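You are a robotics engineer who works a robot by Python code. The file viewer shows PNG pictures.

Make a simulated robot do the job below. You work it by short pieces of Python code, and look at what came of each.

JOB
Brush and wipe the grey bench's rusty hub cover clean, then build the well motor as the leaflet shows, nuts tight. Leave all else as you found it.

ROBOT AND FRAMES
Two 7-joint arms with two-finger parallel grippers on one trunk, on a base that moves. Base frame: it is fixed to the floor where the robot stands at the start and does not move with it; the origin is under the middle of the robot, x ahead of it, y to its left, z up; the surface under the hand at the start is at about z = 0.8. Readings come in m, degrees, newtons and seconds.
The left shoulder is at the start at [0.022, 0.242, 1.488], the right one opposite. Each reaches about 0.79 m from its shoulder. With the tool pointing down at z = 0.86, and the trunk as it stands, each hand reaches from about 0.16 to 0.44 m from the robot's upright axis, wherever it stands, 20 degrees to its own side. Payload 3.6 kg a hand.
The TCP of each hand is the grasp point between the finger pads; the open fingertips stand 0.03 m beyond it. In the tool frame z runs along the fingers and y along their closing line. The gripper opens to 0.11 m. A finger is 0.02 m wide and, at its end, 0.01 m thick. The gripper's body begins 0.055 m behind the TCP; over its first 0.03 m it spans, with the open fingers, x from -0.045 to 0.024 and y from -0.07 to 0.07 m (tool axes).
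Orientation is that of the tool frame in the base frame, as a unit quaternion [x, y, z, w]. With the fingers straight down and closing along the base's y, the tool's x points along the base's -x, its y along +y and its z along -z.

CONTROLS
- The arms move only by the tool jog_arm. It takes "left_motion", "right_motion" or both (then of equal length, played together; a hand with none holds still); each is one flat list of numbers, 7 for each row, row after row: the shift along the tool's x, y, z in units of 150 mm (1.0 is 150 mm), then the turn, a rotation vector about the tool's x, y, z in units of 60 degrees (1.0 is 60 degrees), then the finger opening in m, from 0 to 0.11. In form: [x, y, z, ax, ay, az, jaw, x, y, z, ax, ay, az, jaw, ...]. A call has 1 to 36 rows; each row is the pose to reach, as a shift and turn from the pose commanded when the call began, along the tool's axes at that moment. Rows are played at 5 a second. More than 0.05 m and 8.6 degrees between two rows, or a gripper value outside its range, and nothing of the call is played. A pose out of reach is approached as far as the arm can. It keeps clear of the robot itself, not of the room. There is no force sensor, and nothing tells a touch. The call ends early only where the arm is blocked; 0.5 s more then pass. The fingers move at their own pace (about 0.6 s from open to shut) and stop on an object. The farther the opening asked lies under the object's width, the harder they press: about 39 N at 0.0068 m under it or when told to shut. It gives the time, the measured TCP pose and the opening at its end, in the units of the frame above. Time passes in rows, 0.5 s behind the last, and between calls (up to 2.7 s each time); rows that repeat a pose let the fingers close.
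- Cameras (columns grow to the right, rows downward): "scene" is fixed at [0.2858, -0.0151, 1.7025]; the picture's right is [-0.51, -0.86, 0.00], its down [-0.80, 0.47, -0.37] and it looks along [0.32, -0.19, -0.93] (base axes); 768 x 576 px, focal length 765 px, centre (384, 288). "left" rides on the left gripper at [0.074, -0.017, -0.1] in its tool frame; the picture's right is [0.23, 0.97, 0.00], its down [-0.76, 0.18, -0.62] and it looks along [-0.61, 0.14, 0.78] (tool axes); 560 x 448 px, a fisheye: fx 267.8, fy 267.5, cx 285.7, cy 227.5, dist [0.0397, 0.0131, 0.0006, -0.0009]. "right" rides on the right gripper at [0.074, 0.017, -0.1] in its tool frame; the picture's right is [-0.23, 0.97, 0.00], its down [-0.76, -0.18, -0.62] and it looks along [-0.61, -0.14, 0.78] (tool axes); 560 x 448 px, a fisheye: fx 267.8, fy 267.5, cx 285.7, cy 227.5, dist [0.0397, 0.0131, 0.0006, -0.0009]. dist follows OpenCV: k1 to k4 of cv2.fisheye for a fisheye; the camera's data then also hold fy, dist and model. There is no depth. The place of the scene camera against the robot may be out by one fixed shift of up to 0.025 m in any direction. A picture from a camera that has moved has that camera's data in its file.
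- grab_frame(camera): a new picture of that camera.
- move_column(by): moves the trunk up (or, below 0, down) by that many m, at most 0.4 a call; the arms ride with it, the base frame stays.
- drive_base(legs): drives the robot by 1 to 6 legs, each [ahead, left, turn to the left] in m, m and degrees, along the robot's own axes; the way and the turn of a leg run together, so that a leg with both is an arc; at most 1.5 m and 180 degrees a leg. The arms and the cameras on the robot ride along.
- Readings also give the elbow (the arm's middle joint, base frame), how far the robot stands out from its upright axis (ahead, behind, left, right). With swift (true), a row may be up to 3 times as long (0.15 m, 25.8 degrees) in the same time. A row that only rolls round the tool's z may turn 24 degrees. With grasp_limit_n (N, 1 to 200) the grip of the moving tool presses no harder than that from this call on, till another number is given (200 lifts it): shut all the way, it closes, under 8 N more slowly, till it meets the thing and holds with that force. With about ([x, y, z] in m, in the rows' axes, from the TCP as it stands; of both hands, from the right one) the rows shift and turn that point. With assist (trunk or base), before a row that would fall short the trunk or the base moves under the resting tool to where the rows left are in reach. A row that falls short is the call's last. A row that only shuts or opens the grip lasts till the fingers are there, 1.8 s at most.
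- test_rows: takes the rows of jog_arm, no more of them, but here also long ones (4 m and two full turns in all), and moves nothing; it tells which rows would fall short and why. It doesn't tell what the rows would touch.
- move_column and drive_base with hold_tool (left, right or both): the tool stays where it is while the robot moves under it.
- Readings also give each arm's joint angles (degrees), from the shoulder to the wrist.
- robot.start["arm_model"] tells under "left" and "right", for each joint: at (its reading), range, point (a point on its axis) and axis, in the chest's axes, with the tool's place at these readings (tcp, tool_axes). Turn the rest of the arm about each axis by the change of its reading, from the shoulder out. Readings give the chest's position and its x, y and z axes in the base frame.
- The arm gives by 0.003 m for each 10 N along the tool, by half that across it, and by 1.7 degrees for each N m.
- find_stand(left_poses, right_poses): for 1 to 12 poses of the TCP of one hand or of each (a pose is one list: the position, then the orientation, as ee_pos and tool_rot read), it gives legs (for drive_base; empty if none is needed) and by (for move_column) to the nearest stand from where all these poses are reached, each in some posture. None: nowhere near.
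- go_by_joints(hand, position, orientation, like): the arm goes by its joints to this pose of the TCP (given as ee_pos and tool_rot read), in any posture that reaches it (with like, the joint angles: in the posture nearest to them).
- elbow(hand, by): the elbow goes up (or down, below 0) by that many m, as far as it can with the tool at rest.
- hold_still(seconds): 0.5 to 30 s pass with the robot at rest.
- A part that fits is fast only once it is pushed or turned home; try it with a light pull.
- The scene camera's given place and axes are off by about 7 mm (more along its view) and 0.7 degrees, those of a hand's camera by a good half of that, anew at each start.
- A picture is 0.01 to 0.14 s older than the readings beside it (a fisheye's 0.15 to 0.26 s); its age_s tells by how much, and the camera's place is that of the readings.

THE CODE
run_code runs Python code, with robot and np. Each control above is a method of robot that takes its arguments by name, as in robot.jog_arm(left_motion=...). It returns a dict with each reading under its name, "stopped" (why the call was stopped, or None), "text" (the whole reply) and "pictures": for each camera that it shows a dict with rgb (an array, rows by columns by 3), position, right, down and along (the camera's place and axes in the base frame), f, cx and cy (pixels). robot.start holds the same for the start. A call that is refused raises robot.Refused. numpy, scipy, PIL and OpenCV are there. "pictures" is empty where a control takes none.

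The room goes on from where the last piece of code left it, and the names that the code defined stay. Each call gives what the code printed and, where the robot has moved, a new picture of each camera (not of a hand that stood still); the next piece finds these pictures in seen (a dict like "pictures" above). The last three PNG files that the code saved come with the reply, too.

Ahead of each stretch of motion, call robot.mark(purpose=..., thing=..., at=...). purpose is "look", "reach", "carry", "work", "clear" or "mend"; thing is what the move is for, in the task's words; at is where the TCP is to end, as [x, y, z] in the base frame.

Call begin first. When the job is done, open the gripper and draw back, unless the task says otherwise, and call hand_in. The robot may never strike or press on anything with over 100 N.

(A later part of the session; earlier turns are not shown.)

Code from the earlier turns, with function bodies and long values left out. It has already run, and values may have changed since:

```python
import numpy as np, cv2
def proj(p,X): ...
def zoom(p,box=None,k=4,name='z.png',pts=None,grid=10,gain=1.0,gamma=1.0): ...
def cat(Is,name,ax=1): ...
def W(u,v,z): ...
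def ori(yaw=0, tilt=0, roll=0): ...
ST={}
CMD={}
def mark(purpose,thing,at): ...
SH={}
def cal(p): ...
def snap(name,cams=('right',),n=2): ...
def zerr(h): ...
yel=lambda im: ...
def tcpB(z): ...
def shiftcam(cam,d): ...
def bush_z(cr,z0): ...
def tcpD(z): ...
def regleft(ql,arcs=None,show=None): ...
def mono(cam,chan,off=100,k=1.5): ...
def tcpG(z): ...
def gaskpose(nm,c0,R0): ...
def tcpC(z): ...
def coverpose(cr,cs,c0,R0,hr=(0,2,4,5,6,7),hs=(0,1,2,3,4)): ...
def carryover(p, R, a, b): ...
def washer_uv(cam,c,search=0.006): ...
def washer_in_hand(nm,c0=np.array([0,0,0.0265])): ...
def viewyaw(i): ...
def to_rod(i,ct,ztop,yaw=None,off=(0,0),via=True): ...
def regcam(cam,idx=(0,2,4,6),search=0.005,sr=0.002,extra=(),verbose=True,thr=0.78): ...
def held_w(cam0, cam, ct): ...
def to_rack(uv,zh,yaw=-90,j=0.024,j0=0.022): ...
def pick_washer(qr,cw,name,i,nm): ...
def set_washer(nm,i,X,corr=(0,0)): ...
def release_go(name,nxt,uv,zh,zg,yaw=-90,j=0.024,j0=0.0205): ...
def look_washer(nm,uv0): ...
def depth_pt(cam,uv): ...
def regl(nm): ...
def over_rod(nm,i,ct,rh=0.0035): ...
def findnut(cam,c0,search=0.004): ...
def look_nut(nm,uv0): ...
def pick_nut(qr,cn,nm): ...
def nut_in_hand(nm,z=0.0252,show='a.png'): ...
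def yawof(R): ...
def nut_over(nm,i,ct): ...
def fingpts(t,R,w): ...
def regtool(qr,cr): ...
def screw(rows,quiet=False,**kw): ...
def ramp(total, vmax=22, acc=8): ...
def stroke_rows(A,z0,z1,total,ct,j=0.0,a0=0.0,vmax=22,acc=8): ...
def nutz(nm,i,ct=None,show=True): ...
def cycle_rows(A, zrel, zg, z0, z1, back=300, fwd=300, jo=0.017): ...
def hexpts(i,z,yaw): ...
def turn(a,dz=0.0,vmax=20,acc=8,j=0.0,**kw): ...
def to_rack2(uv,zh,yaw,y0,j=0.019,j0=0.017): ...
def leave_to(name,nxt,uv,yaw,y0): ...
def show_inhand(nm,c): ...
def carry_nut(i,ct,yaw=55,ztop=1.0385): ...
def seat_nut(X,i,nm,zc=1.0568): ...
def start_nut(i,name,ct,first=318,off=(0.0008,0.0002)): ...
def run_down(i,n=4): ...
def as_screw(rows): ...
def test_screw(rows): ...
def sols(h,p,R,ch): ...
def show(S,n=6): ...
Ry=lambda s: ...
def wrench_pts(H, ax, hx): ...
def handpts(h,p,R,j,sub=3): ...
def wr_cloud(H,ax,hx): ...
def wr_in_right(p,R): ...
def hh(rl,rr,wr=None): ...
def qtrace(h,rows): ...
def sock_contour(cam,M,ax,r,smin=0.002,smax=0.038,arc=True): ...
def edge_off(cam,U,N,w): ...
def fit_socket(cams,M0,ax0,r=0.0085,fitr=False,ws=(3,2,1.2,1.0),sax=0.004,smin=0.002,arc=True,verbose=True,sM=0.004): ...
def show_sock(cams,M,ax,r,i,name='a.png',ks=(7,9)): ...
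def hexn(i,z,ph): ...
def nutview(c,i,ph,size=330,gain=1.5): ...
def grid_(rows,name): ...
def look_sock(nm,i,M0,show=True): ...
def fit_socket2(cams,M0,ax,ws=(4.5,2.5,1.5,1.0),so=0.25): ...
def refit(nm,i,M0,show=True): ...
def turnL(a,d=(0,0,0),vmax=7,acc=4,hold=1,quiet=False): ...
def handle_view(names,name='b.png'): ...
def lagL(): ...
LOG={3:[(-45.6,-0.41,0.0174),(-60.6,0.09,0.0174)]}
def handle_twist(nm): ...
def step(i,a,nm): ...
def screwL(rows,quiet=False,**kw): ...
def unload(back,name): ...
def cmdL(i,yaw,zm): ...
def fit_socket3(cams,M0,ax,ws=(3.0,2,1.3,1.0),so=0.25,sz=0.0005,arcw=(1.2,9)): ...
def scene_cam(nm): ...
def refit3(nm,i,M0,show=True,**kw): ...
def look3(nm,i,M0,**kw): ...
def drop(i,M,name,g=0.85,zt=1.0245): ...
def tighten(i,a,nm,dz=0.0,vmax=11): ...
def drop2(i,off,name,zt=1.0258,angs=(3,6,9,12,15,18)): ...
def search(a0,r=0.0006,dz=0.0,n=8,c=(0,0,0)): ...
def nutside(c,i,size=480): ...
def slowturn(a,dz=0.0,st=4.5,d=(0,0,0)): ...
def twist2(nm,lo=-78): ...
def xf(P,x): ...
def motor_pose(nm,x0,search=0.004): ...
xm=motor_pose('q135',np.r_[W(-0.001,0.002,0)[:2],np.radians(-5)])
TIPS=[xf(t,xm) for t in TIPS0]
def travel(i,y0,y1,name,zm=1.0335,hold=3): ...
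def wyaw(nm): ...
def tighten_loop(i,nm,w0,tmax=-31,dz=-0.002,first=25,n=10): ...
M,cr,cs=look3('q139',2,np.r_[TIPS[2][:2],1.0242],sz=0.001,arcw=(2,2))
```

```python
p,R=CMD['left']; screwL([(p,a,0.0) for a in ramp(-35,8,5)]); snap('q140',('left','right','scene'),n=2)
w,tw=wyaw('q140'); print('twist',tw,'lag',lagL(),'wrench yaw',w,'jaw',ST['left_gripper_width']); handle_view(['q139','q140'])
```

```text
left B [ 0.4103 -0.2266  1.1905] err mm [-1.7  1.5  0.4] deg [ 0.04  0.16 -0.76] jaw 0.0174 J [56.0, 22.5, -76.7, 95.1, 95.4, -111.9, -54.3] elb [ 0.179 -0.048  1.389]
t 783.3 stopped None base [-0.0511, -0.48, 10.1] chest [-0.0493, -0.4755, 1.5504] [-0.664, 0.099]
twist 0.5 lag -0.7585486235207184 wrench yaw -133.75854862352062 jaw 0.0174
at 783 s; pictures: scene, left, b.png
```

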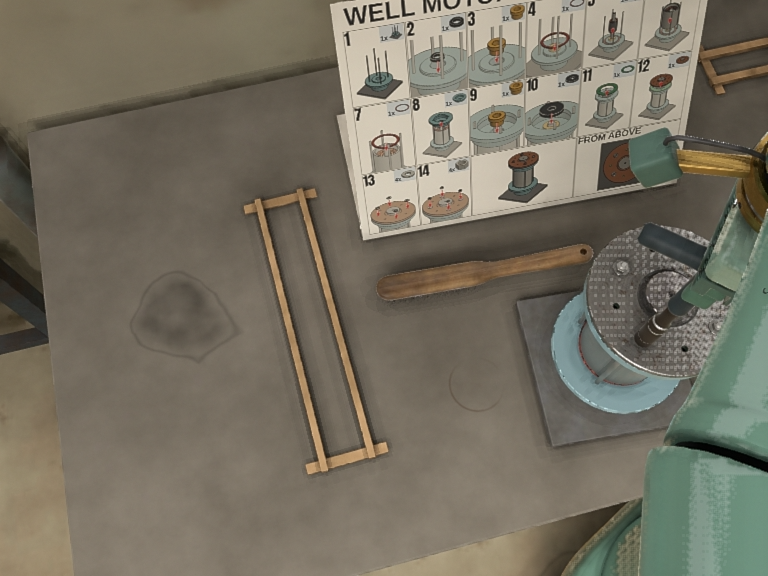

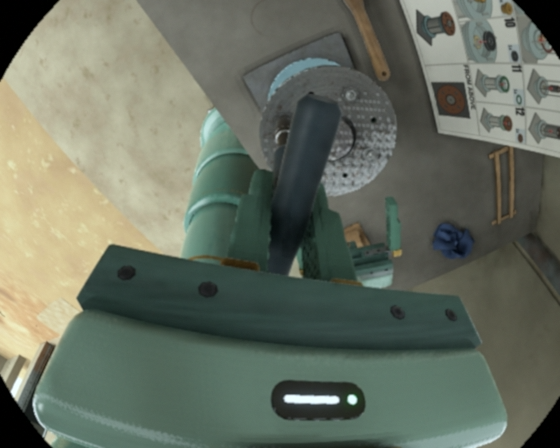

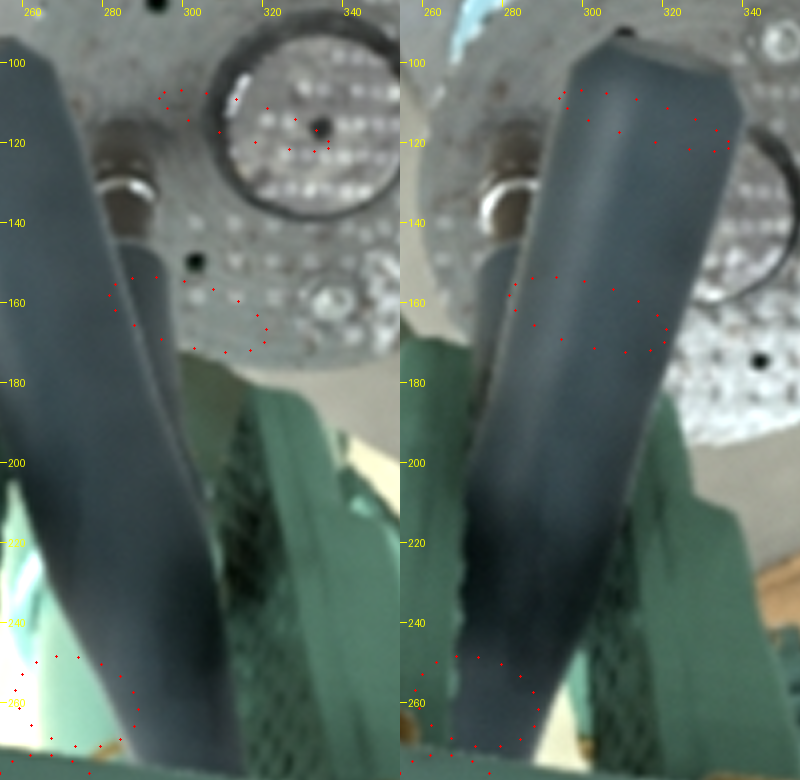

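```python
def tighten_steps(i,nm,steps,w0,dz=0.0,tmax=-37):
    w=w0
    for k,a in enumerate(steps):
        if ST['left_joint angles'][6]-a<-170: print('wrist range used up'); break
        tw=tighten(i,a,nm,dz=dz if k==0 else 0.0,vmax=9); w2=yawof(CMD['left'][1])+lagL()-tw; moved=(w-w2+180)%360-180; w=w2; print('      step',a,'nut moved',round(moved,1))
        if tw<=tmax or lagL()>4.3: break
    return tw
tw=tighten_steps(2,'q141',(52,18,18,16),-133.8)
M,cr,cs=look3('q141',2,np.r_[TIPS[2][:2],1.0242],sz=0.001,arcw=(2,2))
```

```text
left B [ 0.4108 -0.2257  1.1911] err mm [-1.   2.5  1. ] deg [-0.01  0.11  5.33] jaw 0.042 J [55.4, 22.3, -75.7, 94.9, 95.3, -112.7, -100.3] elb [ 0.179 -0.052  1.39 ]
t 785.2 stopped None base [-0.0511, -0.48, 10.1] chest [-0.0498, -0.4752, 1.5505] [-0.664, 0.099]
yaw 175.5 lag 5.33 twist -45.0 wrench yaw 225.8 jaw 0.042
      step 52 nut moved 0.4
q141 mouth-axis [-0.39 -0.21] z 1.0248 M-cmd [  -1.8    -0.38 -165.34] px off [ 0.12 -0.12 -0.26  0.05  0.14 -0.57] [(65, 17), (52, 14)]
at 785 s; pictures: scene, left, a.png
```

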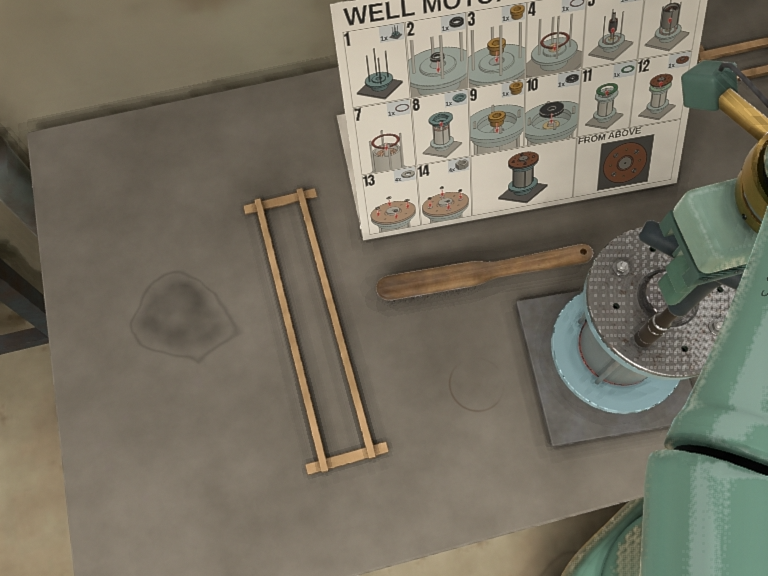

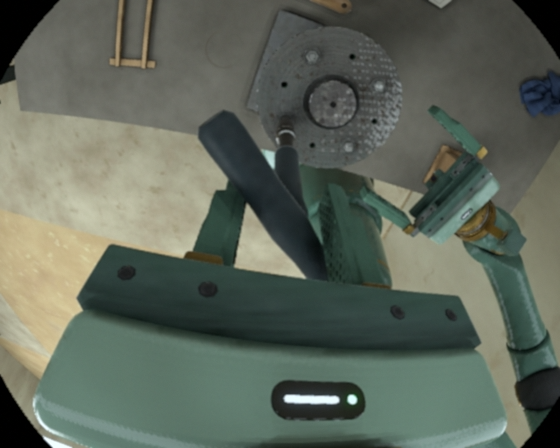

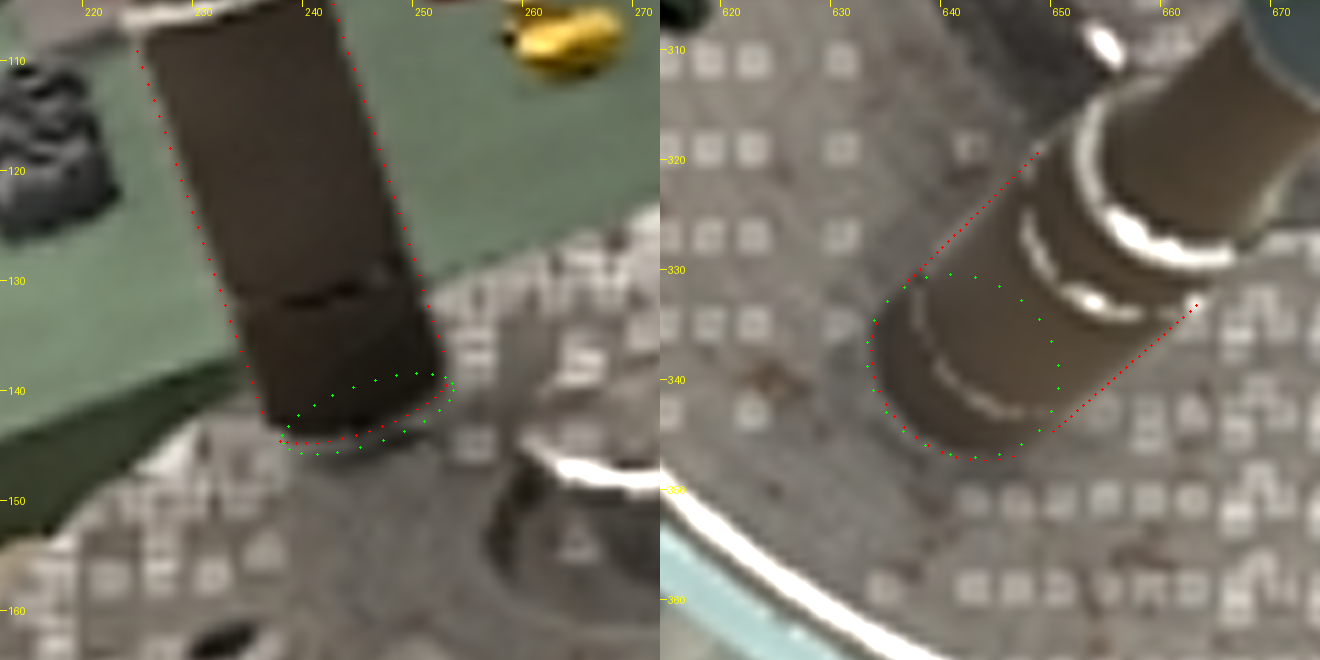

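```python
unload(52,'near-left nut with the wrench')
snap('q142',('left','right','scene'),n=2); print('twist',twist2('q142'),'lag',lagL(),'zerr',zerr('left'), 'yaw',yawof(CMD['left'][1]))
print(ST['left_joint angles'])
print(LOG)
```

```text
left B [ 0.4116 -0.2291  1.2133] err mm [-0.2 -0.9  1.2] deg [ 0.1   0.06 -0.4 ] jaw 0.0174 J [59.3, 23.0, -77.4, 97.3, 99.5, -113.9, -50.9] elb [ 0.185 -0.045  1.402]
t 788.7 stopped None base [-0.0511, -0.48, 10.1] chest [-0.0495, -0.4755, 1.55] [-0.664, 0.099]
twist 0.5 lag -0.39655007344170057 zerr 1.1999999999998678 yaw -132.49999999999994
[59.3, 23.0, -77.4, 97.3, 99.5, -113.9, -50.9]
{3: [(-45.6, -0.41, 0.0174), (-60.6, 0.09, 0.0174), (-70.6, np.float64(0.41), 0.0174), (-80.6, np.float64(0.6), 0.0174), (-90.6, np.float64(0.59), 0.0174), (-102.6, np.float64(1.02), 0.0175), (-114.6, np.float64(0.81), 0.0176), (-126.6, np.float64(1.24), 0.0177), (-138.6, np.float64(1.78), 0.0182), (-146.6, np.float64(1.49), 0.0182), (-156.6, np.float64(1.89), 0.0196), (-166.6, np.float64(1.91), 0.021, -10.75), (-176.6, np.float64(1.93), 0.0214, -12.75), (168.4, np.float64(2.42), 0.0232, -16.25), (153.4, np.float64(2.25), 0.0249, -20.25), (138.4, np.float64(2.73), 0.0266, -23.25), (120.4, np.float64(2.85), 0.0278, -25.75), (102.4, np.float64(3.36), 0.0301, -29.0)], 0: [(-176.0, np.float64(2.82), 0.0277, -25.75), (160.0, np.float64(3.23), 0.0299, -29.5)], 1: [(117.5, np.float64(10.01), 0.0627, -22.0)], 2: [(-18.0, np.float64(0.17), 0.0171, 0.25), (-43.0, np.float64(0.85), 0.0179, -1.25), (-68.0, np.float64(1.29), 0.019, -5.5), (-93.0, np.float64(1.59), 0.0224, -14.0), (-114.0, np.float64(1.95), 0.0246, -19.25), (-129.7, np.float64(2.37), 0.0263, -22.5), (-142.2, np.float64(2.38), 0.0277, -25.75), (-151.5, np.float64(2.67), 0.0286, -27.25), (-159.5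, np.float64(2.61), 0.0296, -29.25), (-167.5, np.float64(2.93), 0.0305, -30.0), (175.5, np.float64(5.33), 0.042, -45.0)]}
at 789 s; pictures: scene, left
```

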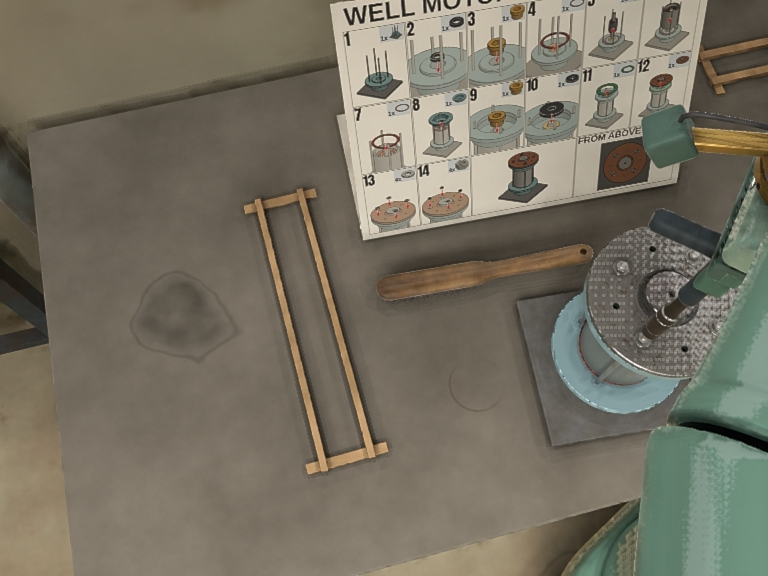

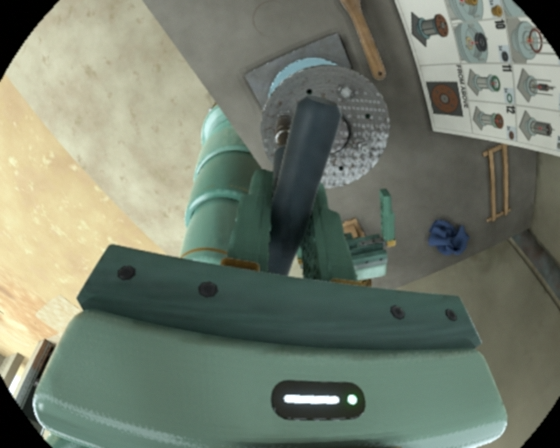

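```python
def travel2(i,y0,y1,name,zm=1.0335,n=6):
    p,R=CMD['left']; t=cmdL(i,y1,zm); mark('carry',name,t); rows=[]; A=y0-y1
    for k in range(1,n+1):
        s=k/n; s=s*s*(3-2*s); rows.append((np.r_[p[:2]+(t[:2]-p[:2])*s,p[2]-(0.002 if k==n else 0)],A*s,0.0))
    for f in (0.55,0.9,1,1,1): rows.append((np.r_[t[:2],p[2]+(t[2]-p[2])*f],A,0.0))
    st=np.abs(np.diff([0]+[r[1] for r in rows])).max(); print('max step',st)
    screwL(rows,swift=bool(st>8.5))
travel2(0,-132.5,-97,'far-left nut with the wrench',n=7)
M,cr,cs=look3('q143',0,np.r_[TIPS[0][:2],1.0335])
```

```text
max step 7.555393586005831
left B [ 0.4824 -0.2348  1.2003] err mm [-0.6 -1.5  0.3] deg [-0.01  0.16 -0.51] jaw 0.0174 J [61.1, 11.2, -75.7, 74.7, 95.6, -109.1, -28.6] elb [ 0.228 -0.09   1.406]
t 791.2 stopped None base [-0.0511, -0.48, 10.1] chest [-0.0491, -0.4759, 1.5518] [-0.664, 0.099]
q143 mouth-axis [ 1.04 -0.97] z 1.0327 M-cmd [  -0.06   -2.14 -167.29] px off [-0.02  0.18 -0.3  -0.02  0.   -0.21] [(49, 8), (56, 17)]
at 791 s; pictures: scene, left, a.png
```

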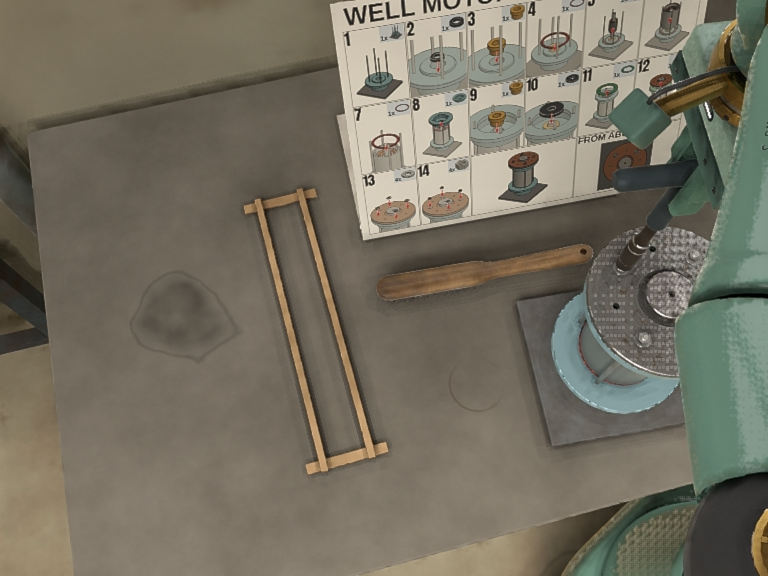

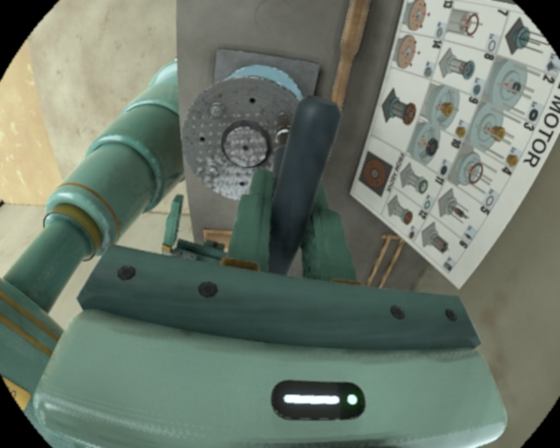

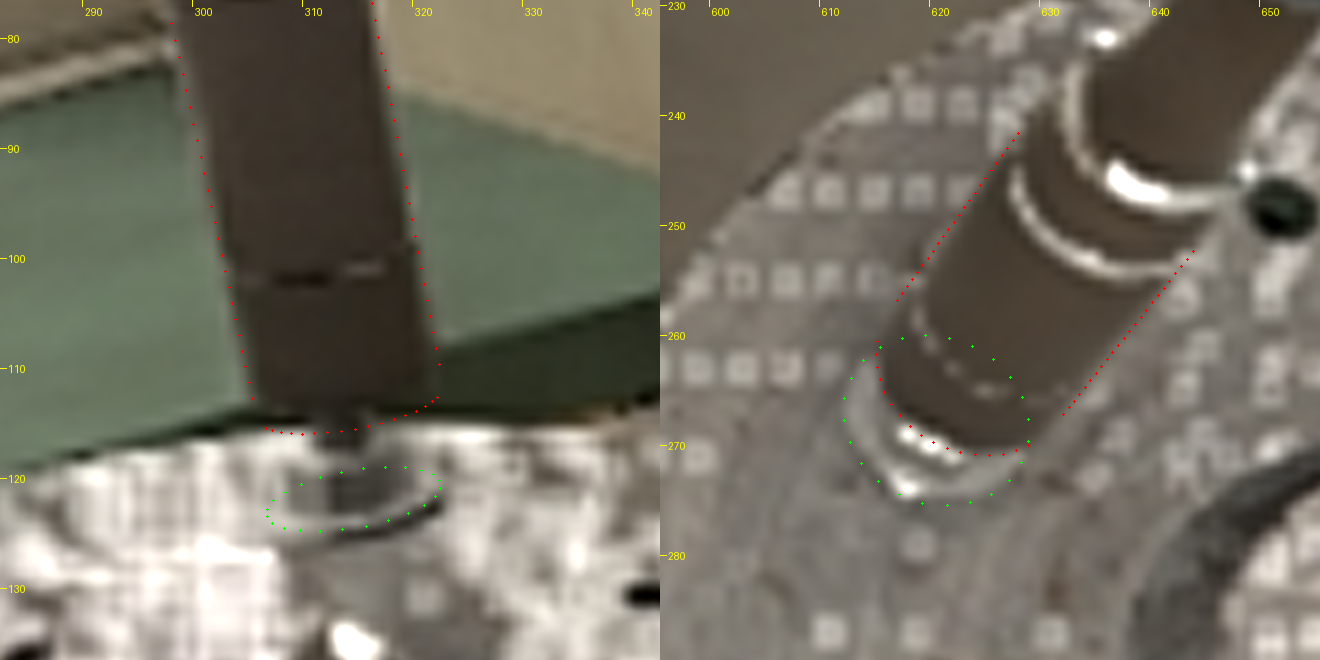

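```python
drop2(0,M-TIPS[0],'far-left nut with the wrench',zt=1.0256,angs=(3,6,9,12,14,14))
M,cr,cs=look3('q144',0,np.r_[TIPS[0][:2],1.0252]); print(wyaw('q144'))
```

```text
left B [ 0.4816 -0.2329  1.1949] err mm [-0.4 -0.5  2.8] deg [ 0.15 -0.17 -0.02] jaw 0.0174 J [60.3, 11.4, -75.5, 74.9, 94.3, -108.5, -42.4] elb [ 0.224 -0.093  1.403]
t 793.1 stopped None base [-0.0511, -0.48, 10.1] chest [-0.0492, -0.4759, 1.5518] [-0.664, 0.099]
lag -0.02364290537443554 zerr 2.7999999999999137
q144 mouth-axis [ 0.39 -0.47] z 1.025 M-cmd [   0.33   -2.61 -167.06] px off [-0.36  0.26 -0.37 -0.03 -0.42 -0.52] [(54, 11), (53, 16)]
(np.float64(-111.5236429053744), 0.5)
at 793 s; pictures: scene, left, a.png
```

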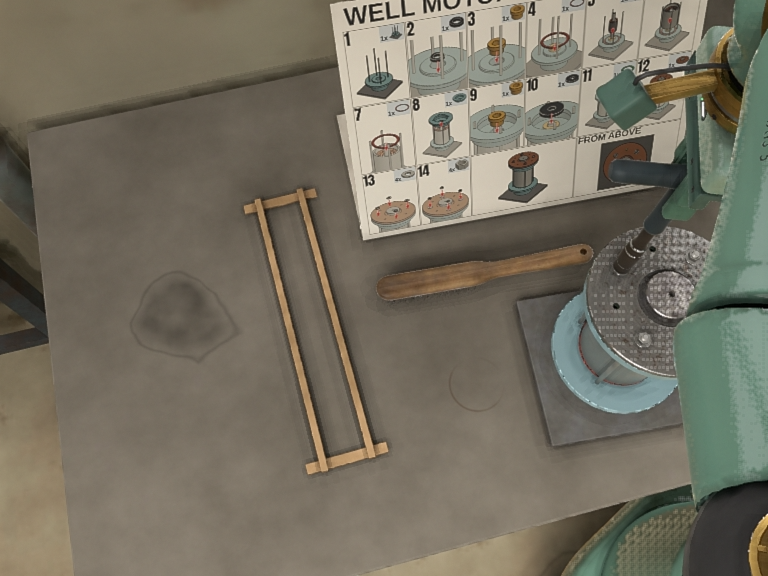

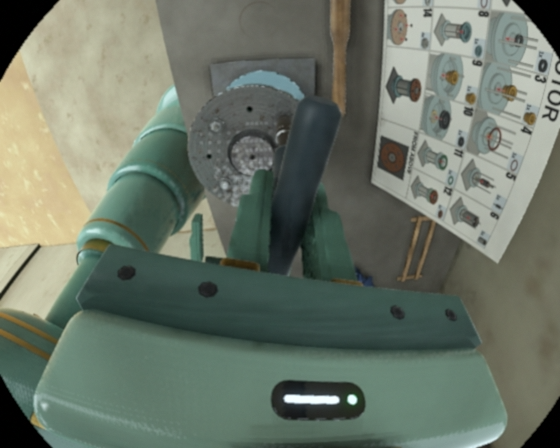

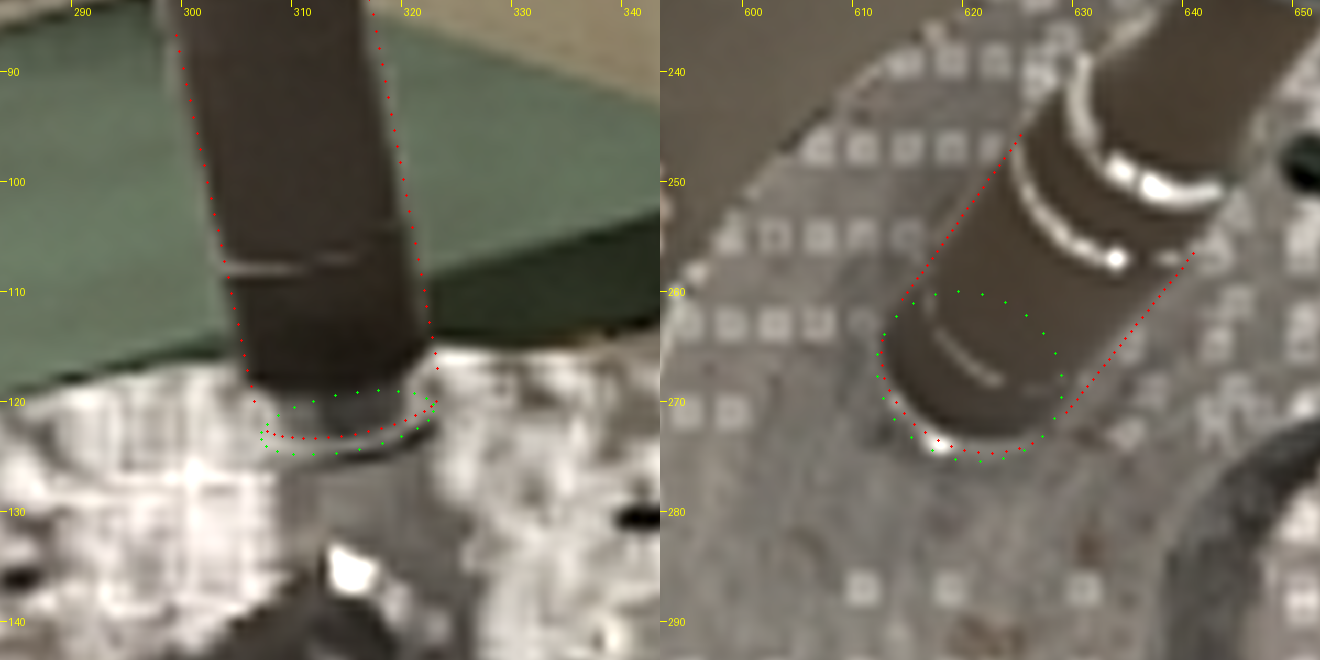

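```python
M,cr,cs=refit3('q144',0,np.r_[TIPS[0][:2],1.0283])
for nm in ['q142','q141','q140','q139','q138']:
    print(nm,[k for k in SH if k.startswith(nm)])
```

```text
q144 mouth-axis [0.14 0.57] z 1.0282 M-cmd [   0.08   -1.56 -163.87] px off [ 0.17 -0.14 -0.33  0.    0.24 -0.5 ] [(64, 17), (52, 16)]
q142 ['q142_l', 'q142_r', 'q142_s']
q141 ['q141_l', 'q141_r', 'q141_s']
q140 ['q140_l', 'q140_r', 'q140_s']
q139 ['q139_l', 'q139_r', 'q139_s']
q138 ['q138_r', 'q138_s', 'q138_l']
at 793 s; pictures: a.png
```

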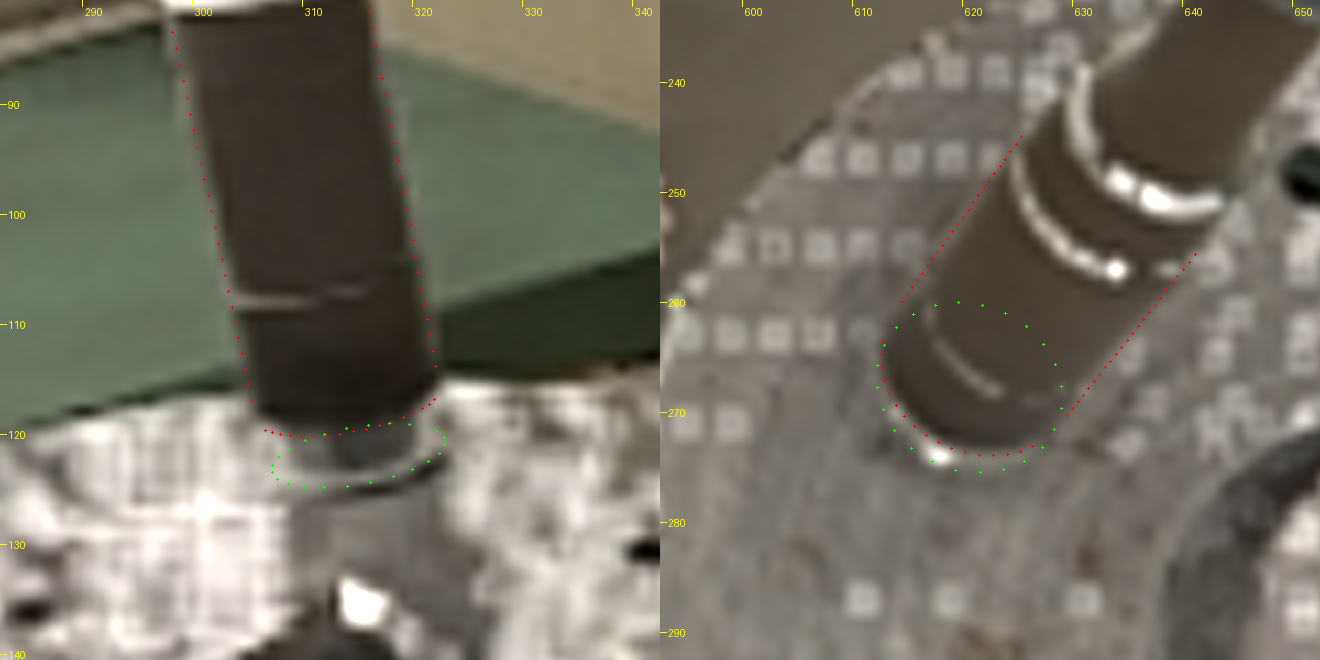

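```python
cr=regcam(cal('q142_r'),verbose=False); cs=scene_cam('q142')
Is=[]
for c,k in ((cr,24),(cs,24)):
    uv=proj(c,np.r_[TIPS[0][:2],1.027]); h=330/k
    Is.append(zoom(c,(uv[0]-h,uv[1]-h,uv[0]+h,uv[1]+h),k,None,pts=[proj(c,hexn(0,1.0283,13)),proj(c,hexn(0,1.0233,13))],grid=10,gain=1.3))
cat(Is,'a.png')
Is=[]
for c,k in ((cr,24),(cs,24)):
    uv=proj(c,np.r_[TIPS[0][:2],1.027]); h=330/k
    Is.append(zoom(c,(uv[0]-h,uv[1]-h,uv[0]+h,uv[1]+h),k,None,grid=10,gain=1.3))
cat(Is,'b.png')
```

```text
at 793 s; pictures: a.png, b.png
```

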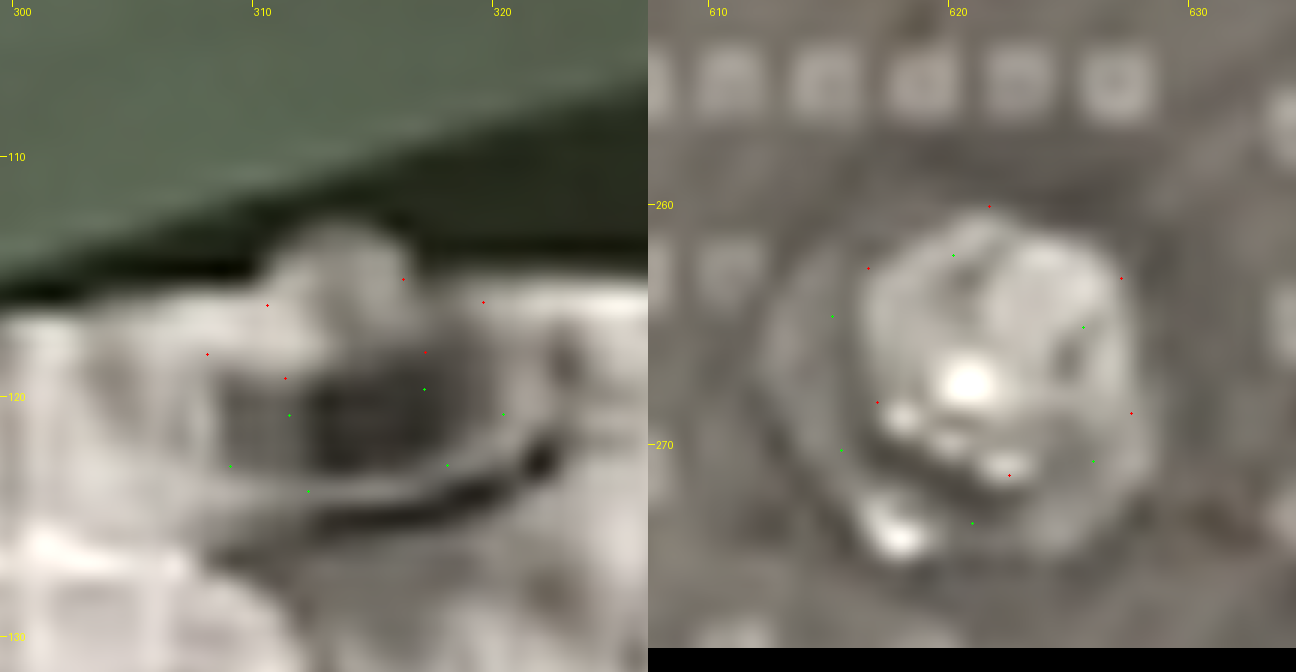

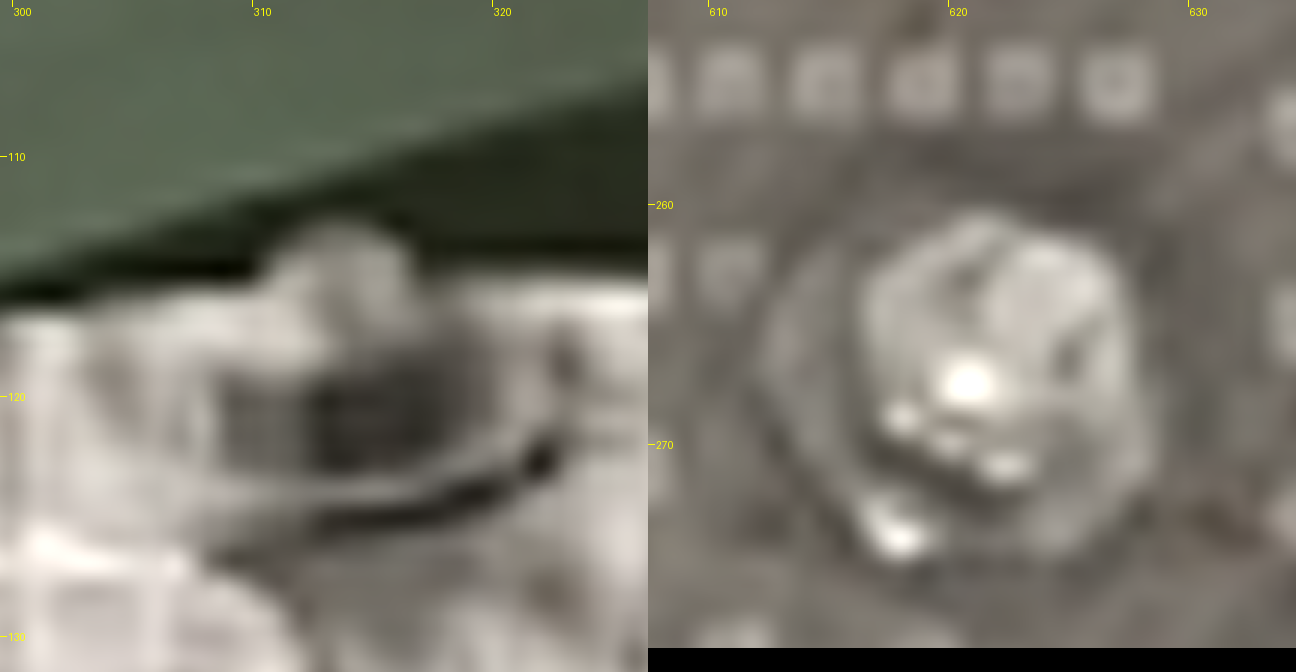

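```python
p,R=CMD['left']; off=M-TIPS[0]; d=np.r_[-off[:2]*1.5,0]
mark('work','far-left nut with the wrench',p+d-[0,0,0.001])
screwL([(p+d*0.6,-2.5,0.0),(p+d,-5,0.0),(p+d,-7,0.0),(p+d,-5,0.0),(p+d,-3,0.0)])
print('lag',lagL(),'zerr',zerr('left'))
M,cr,cs=look3('q145',0,np.r_[TIPS[0][:2],1.0256+max(0,zerr('left'))/1000-0.0003]); print(wyaw('q145'))
```

```text
left B [ 0.4807 -0.2332  1.193 ] err mm [-1.1  0.   0.9] deg [ 0.08 -0.08 -0.21] jaw 0.0174 J [60.1, 11.3, -75.6, 74.6, 94.2, -108.2, -40.1] elb [ 0.227 -0.095  1.402]
t 794.5 stopped None base [-0.0511, -0.48, 10.1] chest [-0.0492, -0.4759, 1.5518] [-0.664, 0.099]
lag -0.2054578696516783 zerr 0.8999999999999009
q145 mouth-axis [-0.16 -0.2 ] z 1.0252 M-cmd [  -0.02   -1.48 -166.92] px off [ 0.12  0.14 -0.32 -0.06  0.14 -0.5 ] [(61, 17), (52, 15)]
(np.float64(-108.70545786965162), 0.5)
at 795 s; pictures: scene, a.png
```

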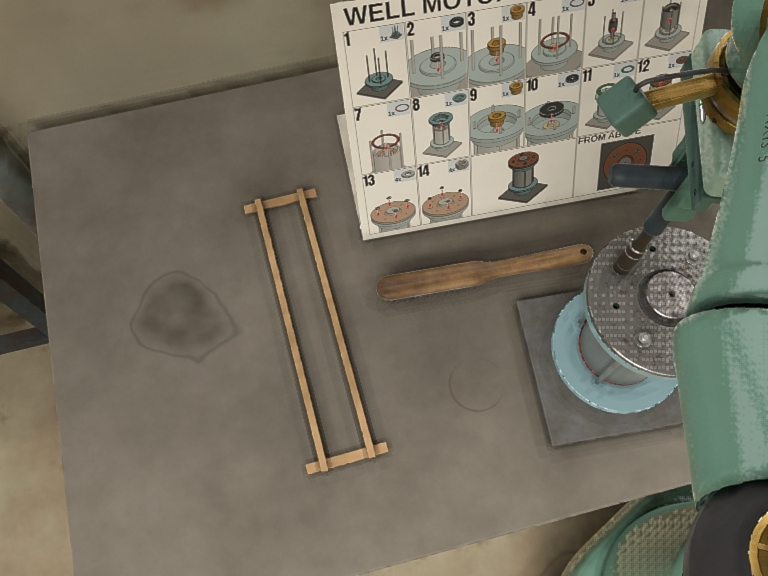

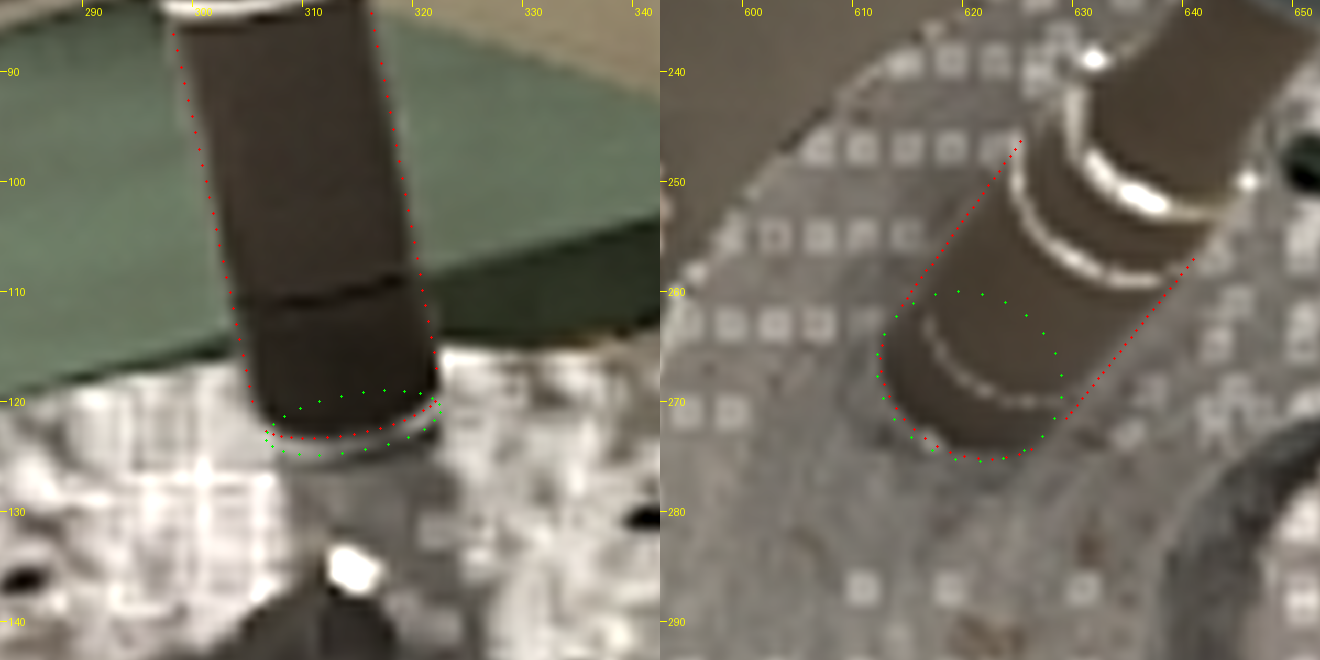

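```python
mark('work','far-left nut with the wrench',CMD['left'][0]-[0,0,0.0012])
tw=tighten(0,44,'q146',dz=-0.0012,vmax=9)
```

```text
left B [ 0.482  -0.2321  1.1911] err mm [0.3 1.3 0.2] deg [-0.04  0.11  3.17] jaw 0.0302 J [59.5, 11.0, -74.6, 74.1, 94.0, -109.0, -80.8] elb [ 0.227 -0.098  1.4  ]
t 796.4 stopped None base [-0.0511, -0.48, 10.1] chest [-0.0491, -0.4762, 1.5518] [-0.664, 0.099]
yaw -152.0 lag 3.17 twist -30.0 wrench yaw -118.8 jaw 0.0302
at 796 s; pictures: scene, left
```

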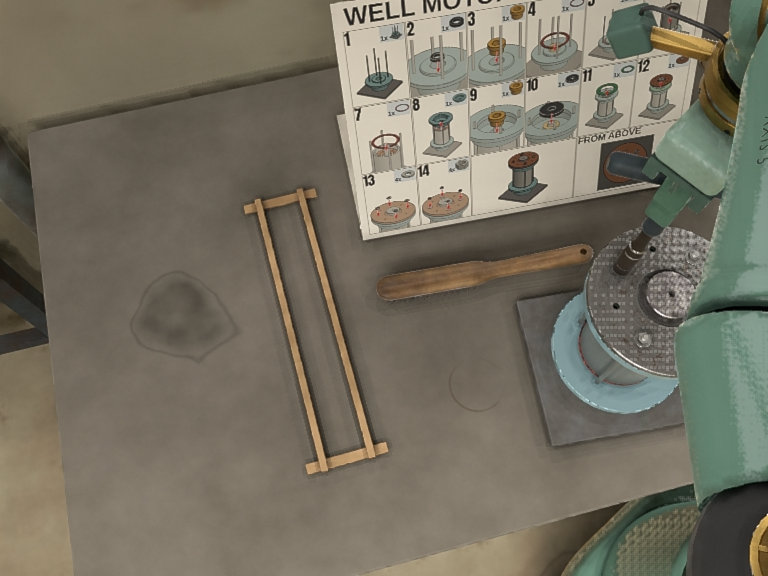

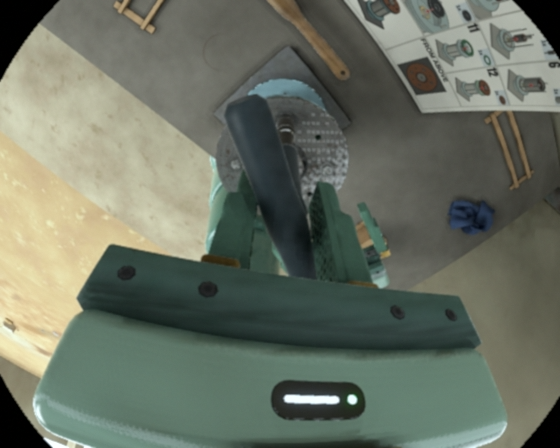

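```python
tw=tighten_steps(0,'q147',[12,16,20,20],-118.8,tmax=-37)
```

```text
left B [ 0.4818 -0.2324  1.1911] err mm [0.2 1.  0.2] deg [0.19 0.17 1.15] jaw 0.0317 J [59.3, 10.8, -74.3, 74.0, 93.9, -109.5, -94.6] elb [ 0.223 -0.099  1.401]
t 797.4 stopped None base [-0.0511, -0.48, 10.1] chest [-0.049, -0.4759, 1.5518] [-0.664, 0.099]
yaw -164.0 lag 1.15 twist -32.0 wrench yaw -130.9 jaw 0.0317
      step 12 nut moved 12.1
left B [ 0.4822 -0.2321  1.1911] err mm [0.6 1.4 0.2] deg [0.16 0.49 2.33] jaw 0.037 J [59.2, 10.7, -74.0, 73.8, 93.7, -109.8, -109.5] elb [ 0.228 -0.099  1.399]
t 798.4 stopped None base [-0.0511, -0.48, 10.1] chest [-0.049, -0.4759, 1.5518] [-0.664, 0.099]
yaw -180.0 lag 2.33 twist -40.25 wrench yaw -137.4 jaw 0.037
      step 16 nut moved 6.6
at 798 s; pictures: scene, left
```

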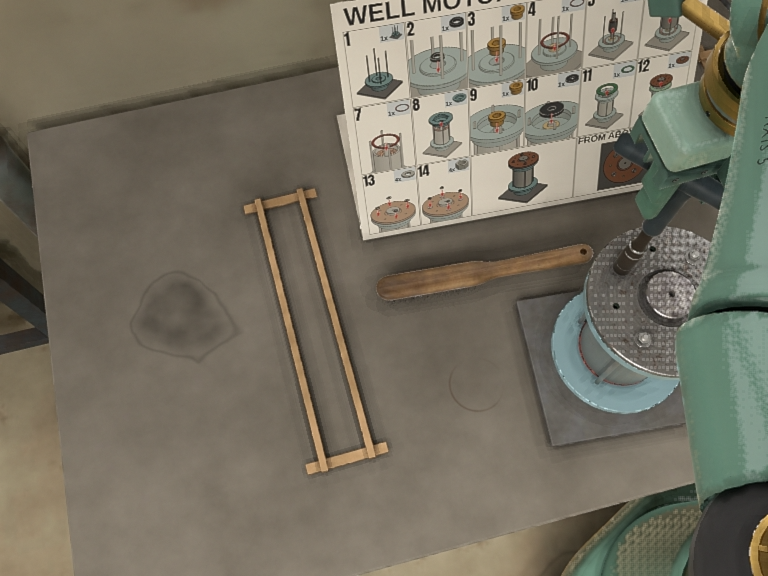

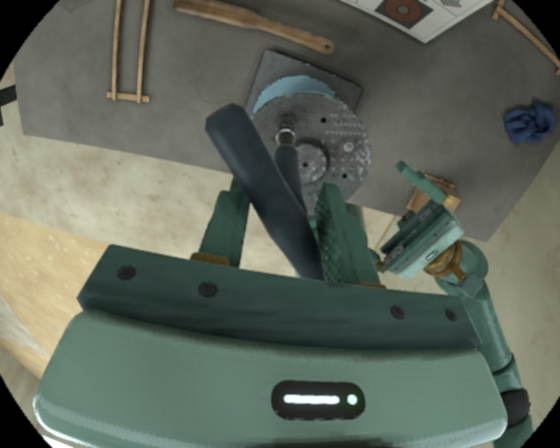

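```python
M,cr,cs=look3('q148',0,np.r_[TIPS[0][:2],1.0241]); print(wyaw('q148'),lagL(),ST['left_gripper_width'])
a=np.asarray(SH['q142_s']['rgb'],float); b=np.asarray(SH['q148_s']['rgb'],float)
from PIL import Image
I=np.clip(np.abs(a-b)*4,0,255).astype(np.uint8)[200:480,490:768]; Image.fromarray(I).resize((834,840)).save('b.png')
```

```text
q148 mouth-axis [-0.26  0.01] z 1.0247 M-cmd [   0.17   -1.06 -166.19] px off [-0.03 -0.18 -0.33  0.07  0.04 -0.44] [(63, 17), (56, 17)]
(np.float64(-137.41736023597744), -40.25) 2.33263976402249 0.037
at 798 s; pictures: a.png, b.png
```

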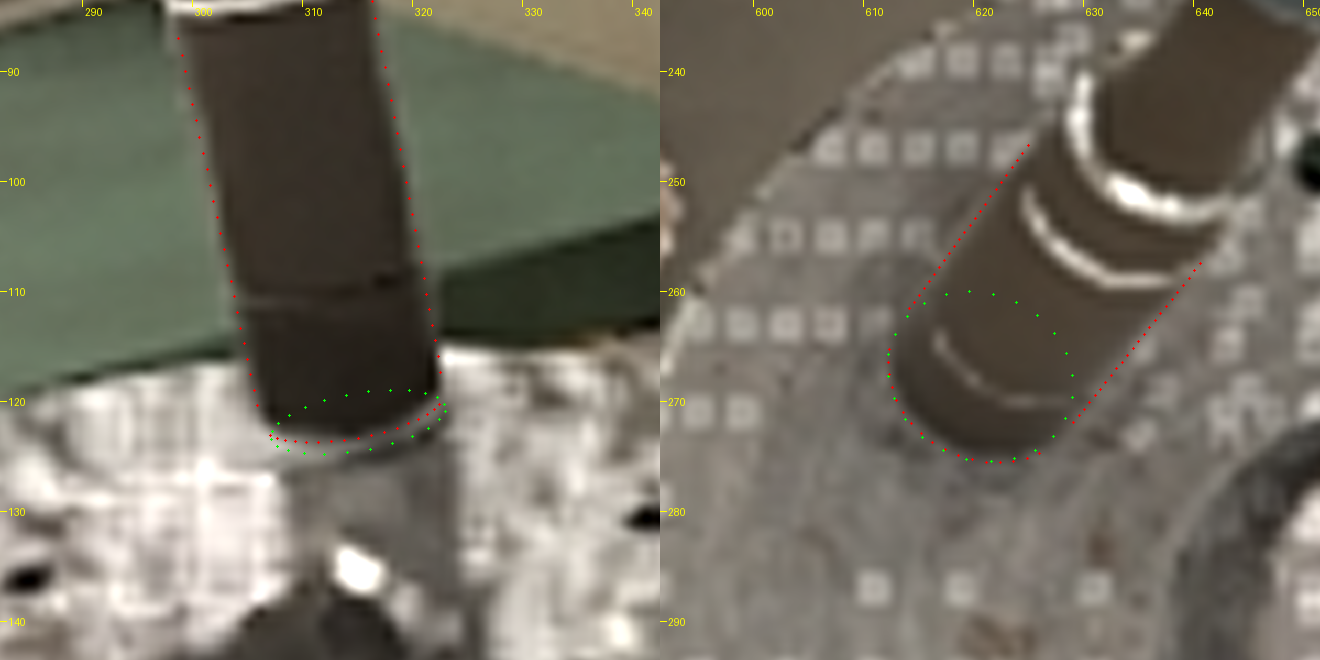

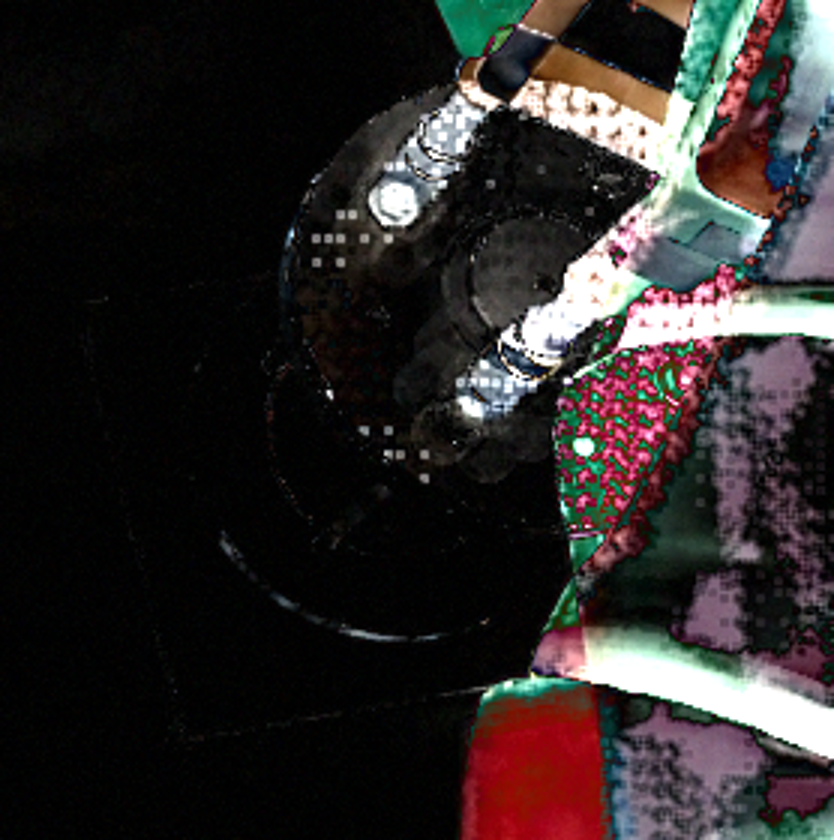

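```python
tw=tighten(0,7,'q149',vmax=5)
```

```text
left B [ 0.4819 -0.2323  1.1909] err mm [0.4 1.2 0. ] deg [0.09 0.35 4.11] jaw 0.042 J [59.1, 10.7, -73.8, 73.8, 93.6, -109.8, -114.8] elb [ 0.226 -0.099  1.4  ]
t 799.1 stopped None base [-0.0511, -0.48, 10.1] chest [-0.0494, -0.4759, 1.5519] [-0.664, 0.099]
yaw 173.0 lag 4.11 twist -44.75 wrench yaw 221.9 jaw 0.042
at 799 s; pictures: scene, left
```

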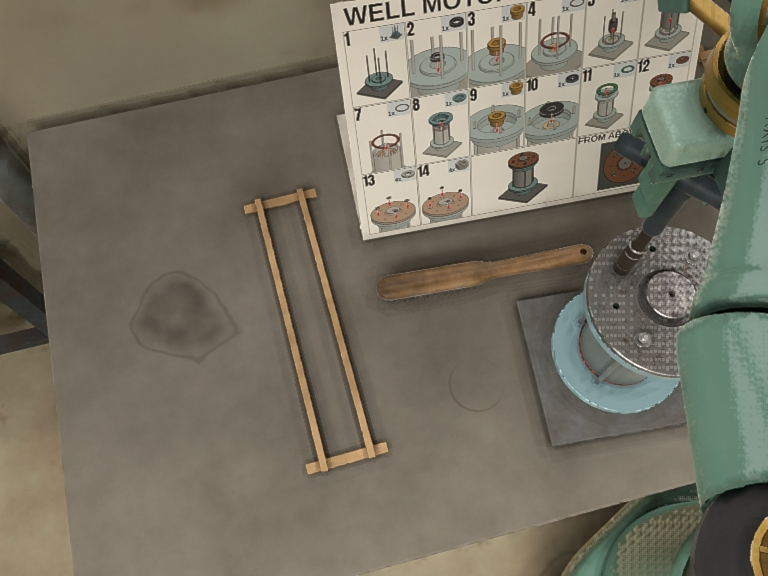

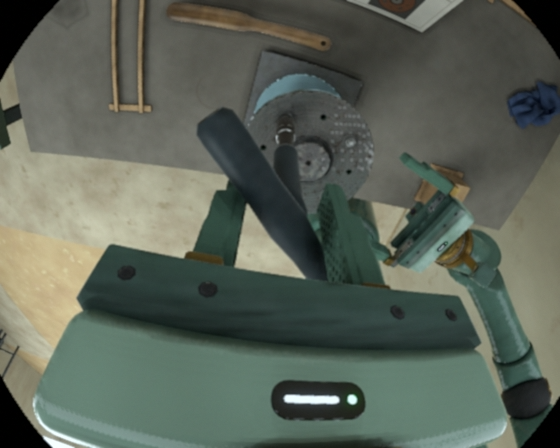

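```python
tw=tighten(0,4,'q150',vmax=3)
```

```text
left B [ 0.4818 -0.2323  1.1908] err mm [ 0.3  1.1 -0.1] deg [0.1  0.35 5.55] jaw 0.0444 J [59.0, 10.7, -73.8, 73.9, 93.6, -109.8, -117.3] elb [ 0.225 -0.097  1.398]
t 799.7 stopped None base [-0.0511, -0.48, 10.1] chest [-0.0491, -0.476, 1.5518] [-0.664, 0.099]
yaw 169.0 lag 5.55 twist -47.5 wrench yaw 222.0 jaw 0.0444
at 800 s; pictures: scene
```

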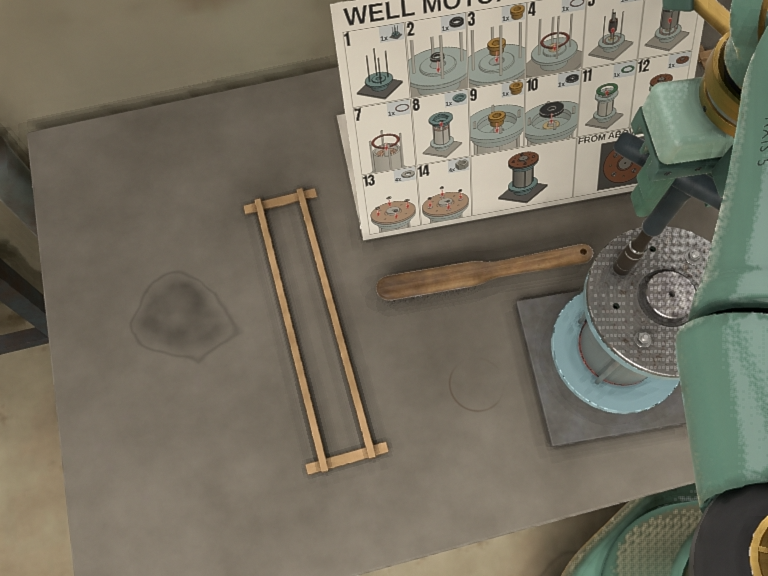

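```python
cr=regcam(cal('q148_r'),verbose=False); cs=scene_cam('q148')
Is=[]
for ph in (8,18,28):
    c=cr; k=11
    uv=proj(c,np.r_[TIPS[3][:2],1.027]); h=220/k
    Is.append(zoom(c,(uv[0]-h,uv[1]-h,uv[0]+h,uv[1]+h),k,None,pts=[proj(c,hexn(3,1.0281,ph)),proj(c,hexn(3,1.0233,ph))],grid=10,gain=1.3))
cat(Is,'a.png')
pr,Rr=CMD['right']
rl=[(cmdL(3,y,1.0245),ori(y),0.04) for y in range(-90,-271,-15)]
print(hh(rl,[(pr,Rr,0.11)]*len(rl)))
```

```text
[(0, 121, None), (1, 122, None), (2, 124, None), (3, 126, None), (4, 125, None), (5, 123, None), (6, 121, None), (7, 120, None), (8, 119, None), (9, 120, None), (10, 119, None), (11, 120, None), (12, 121, None)]
at 800 s; pictures: a.png
```

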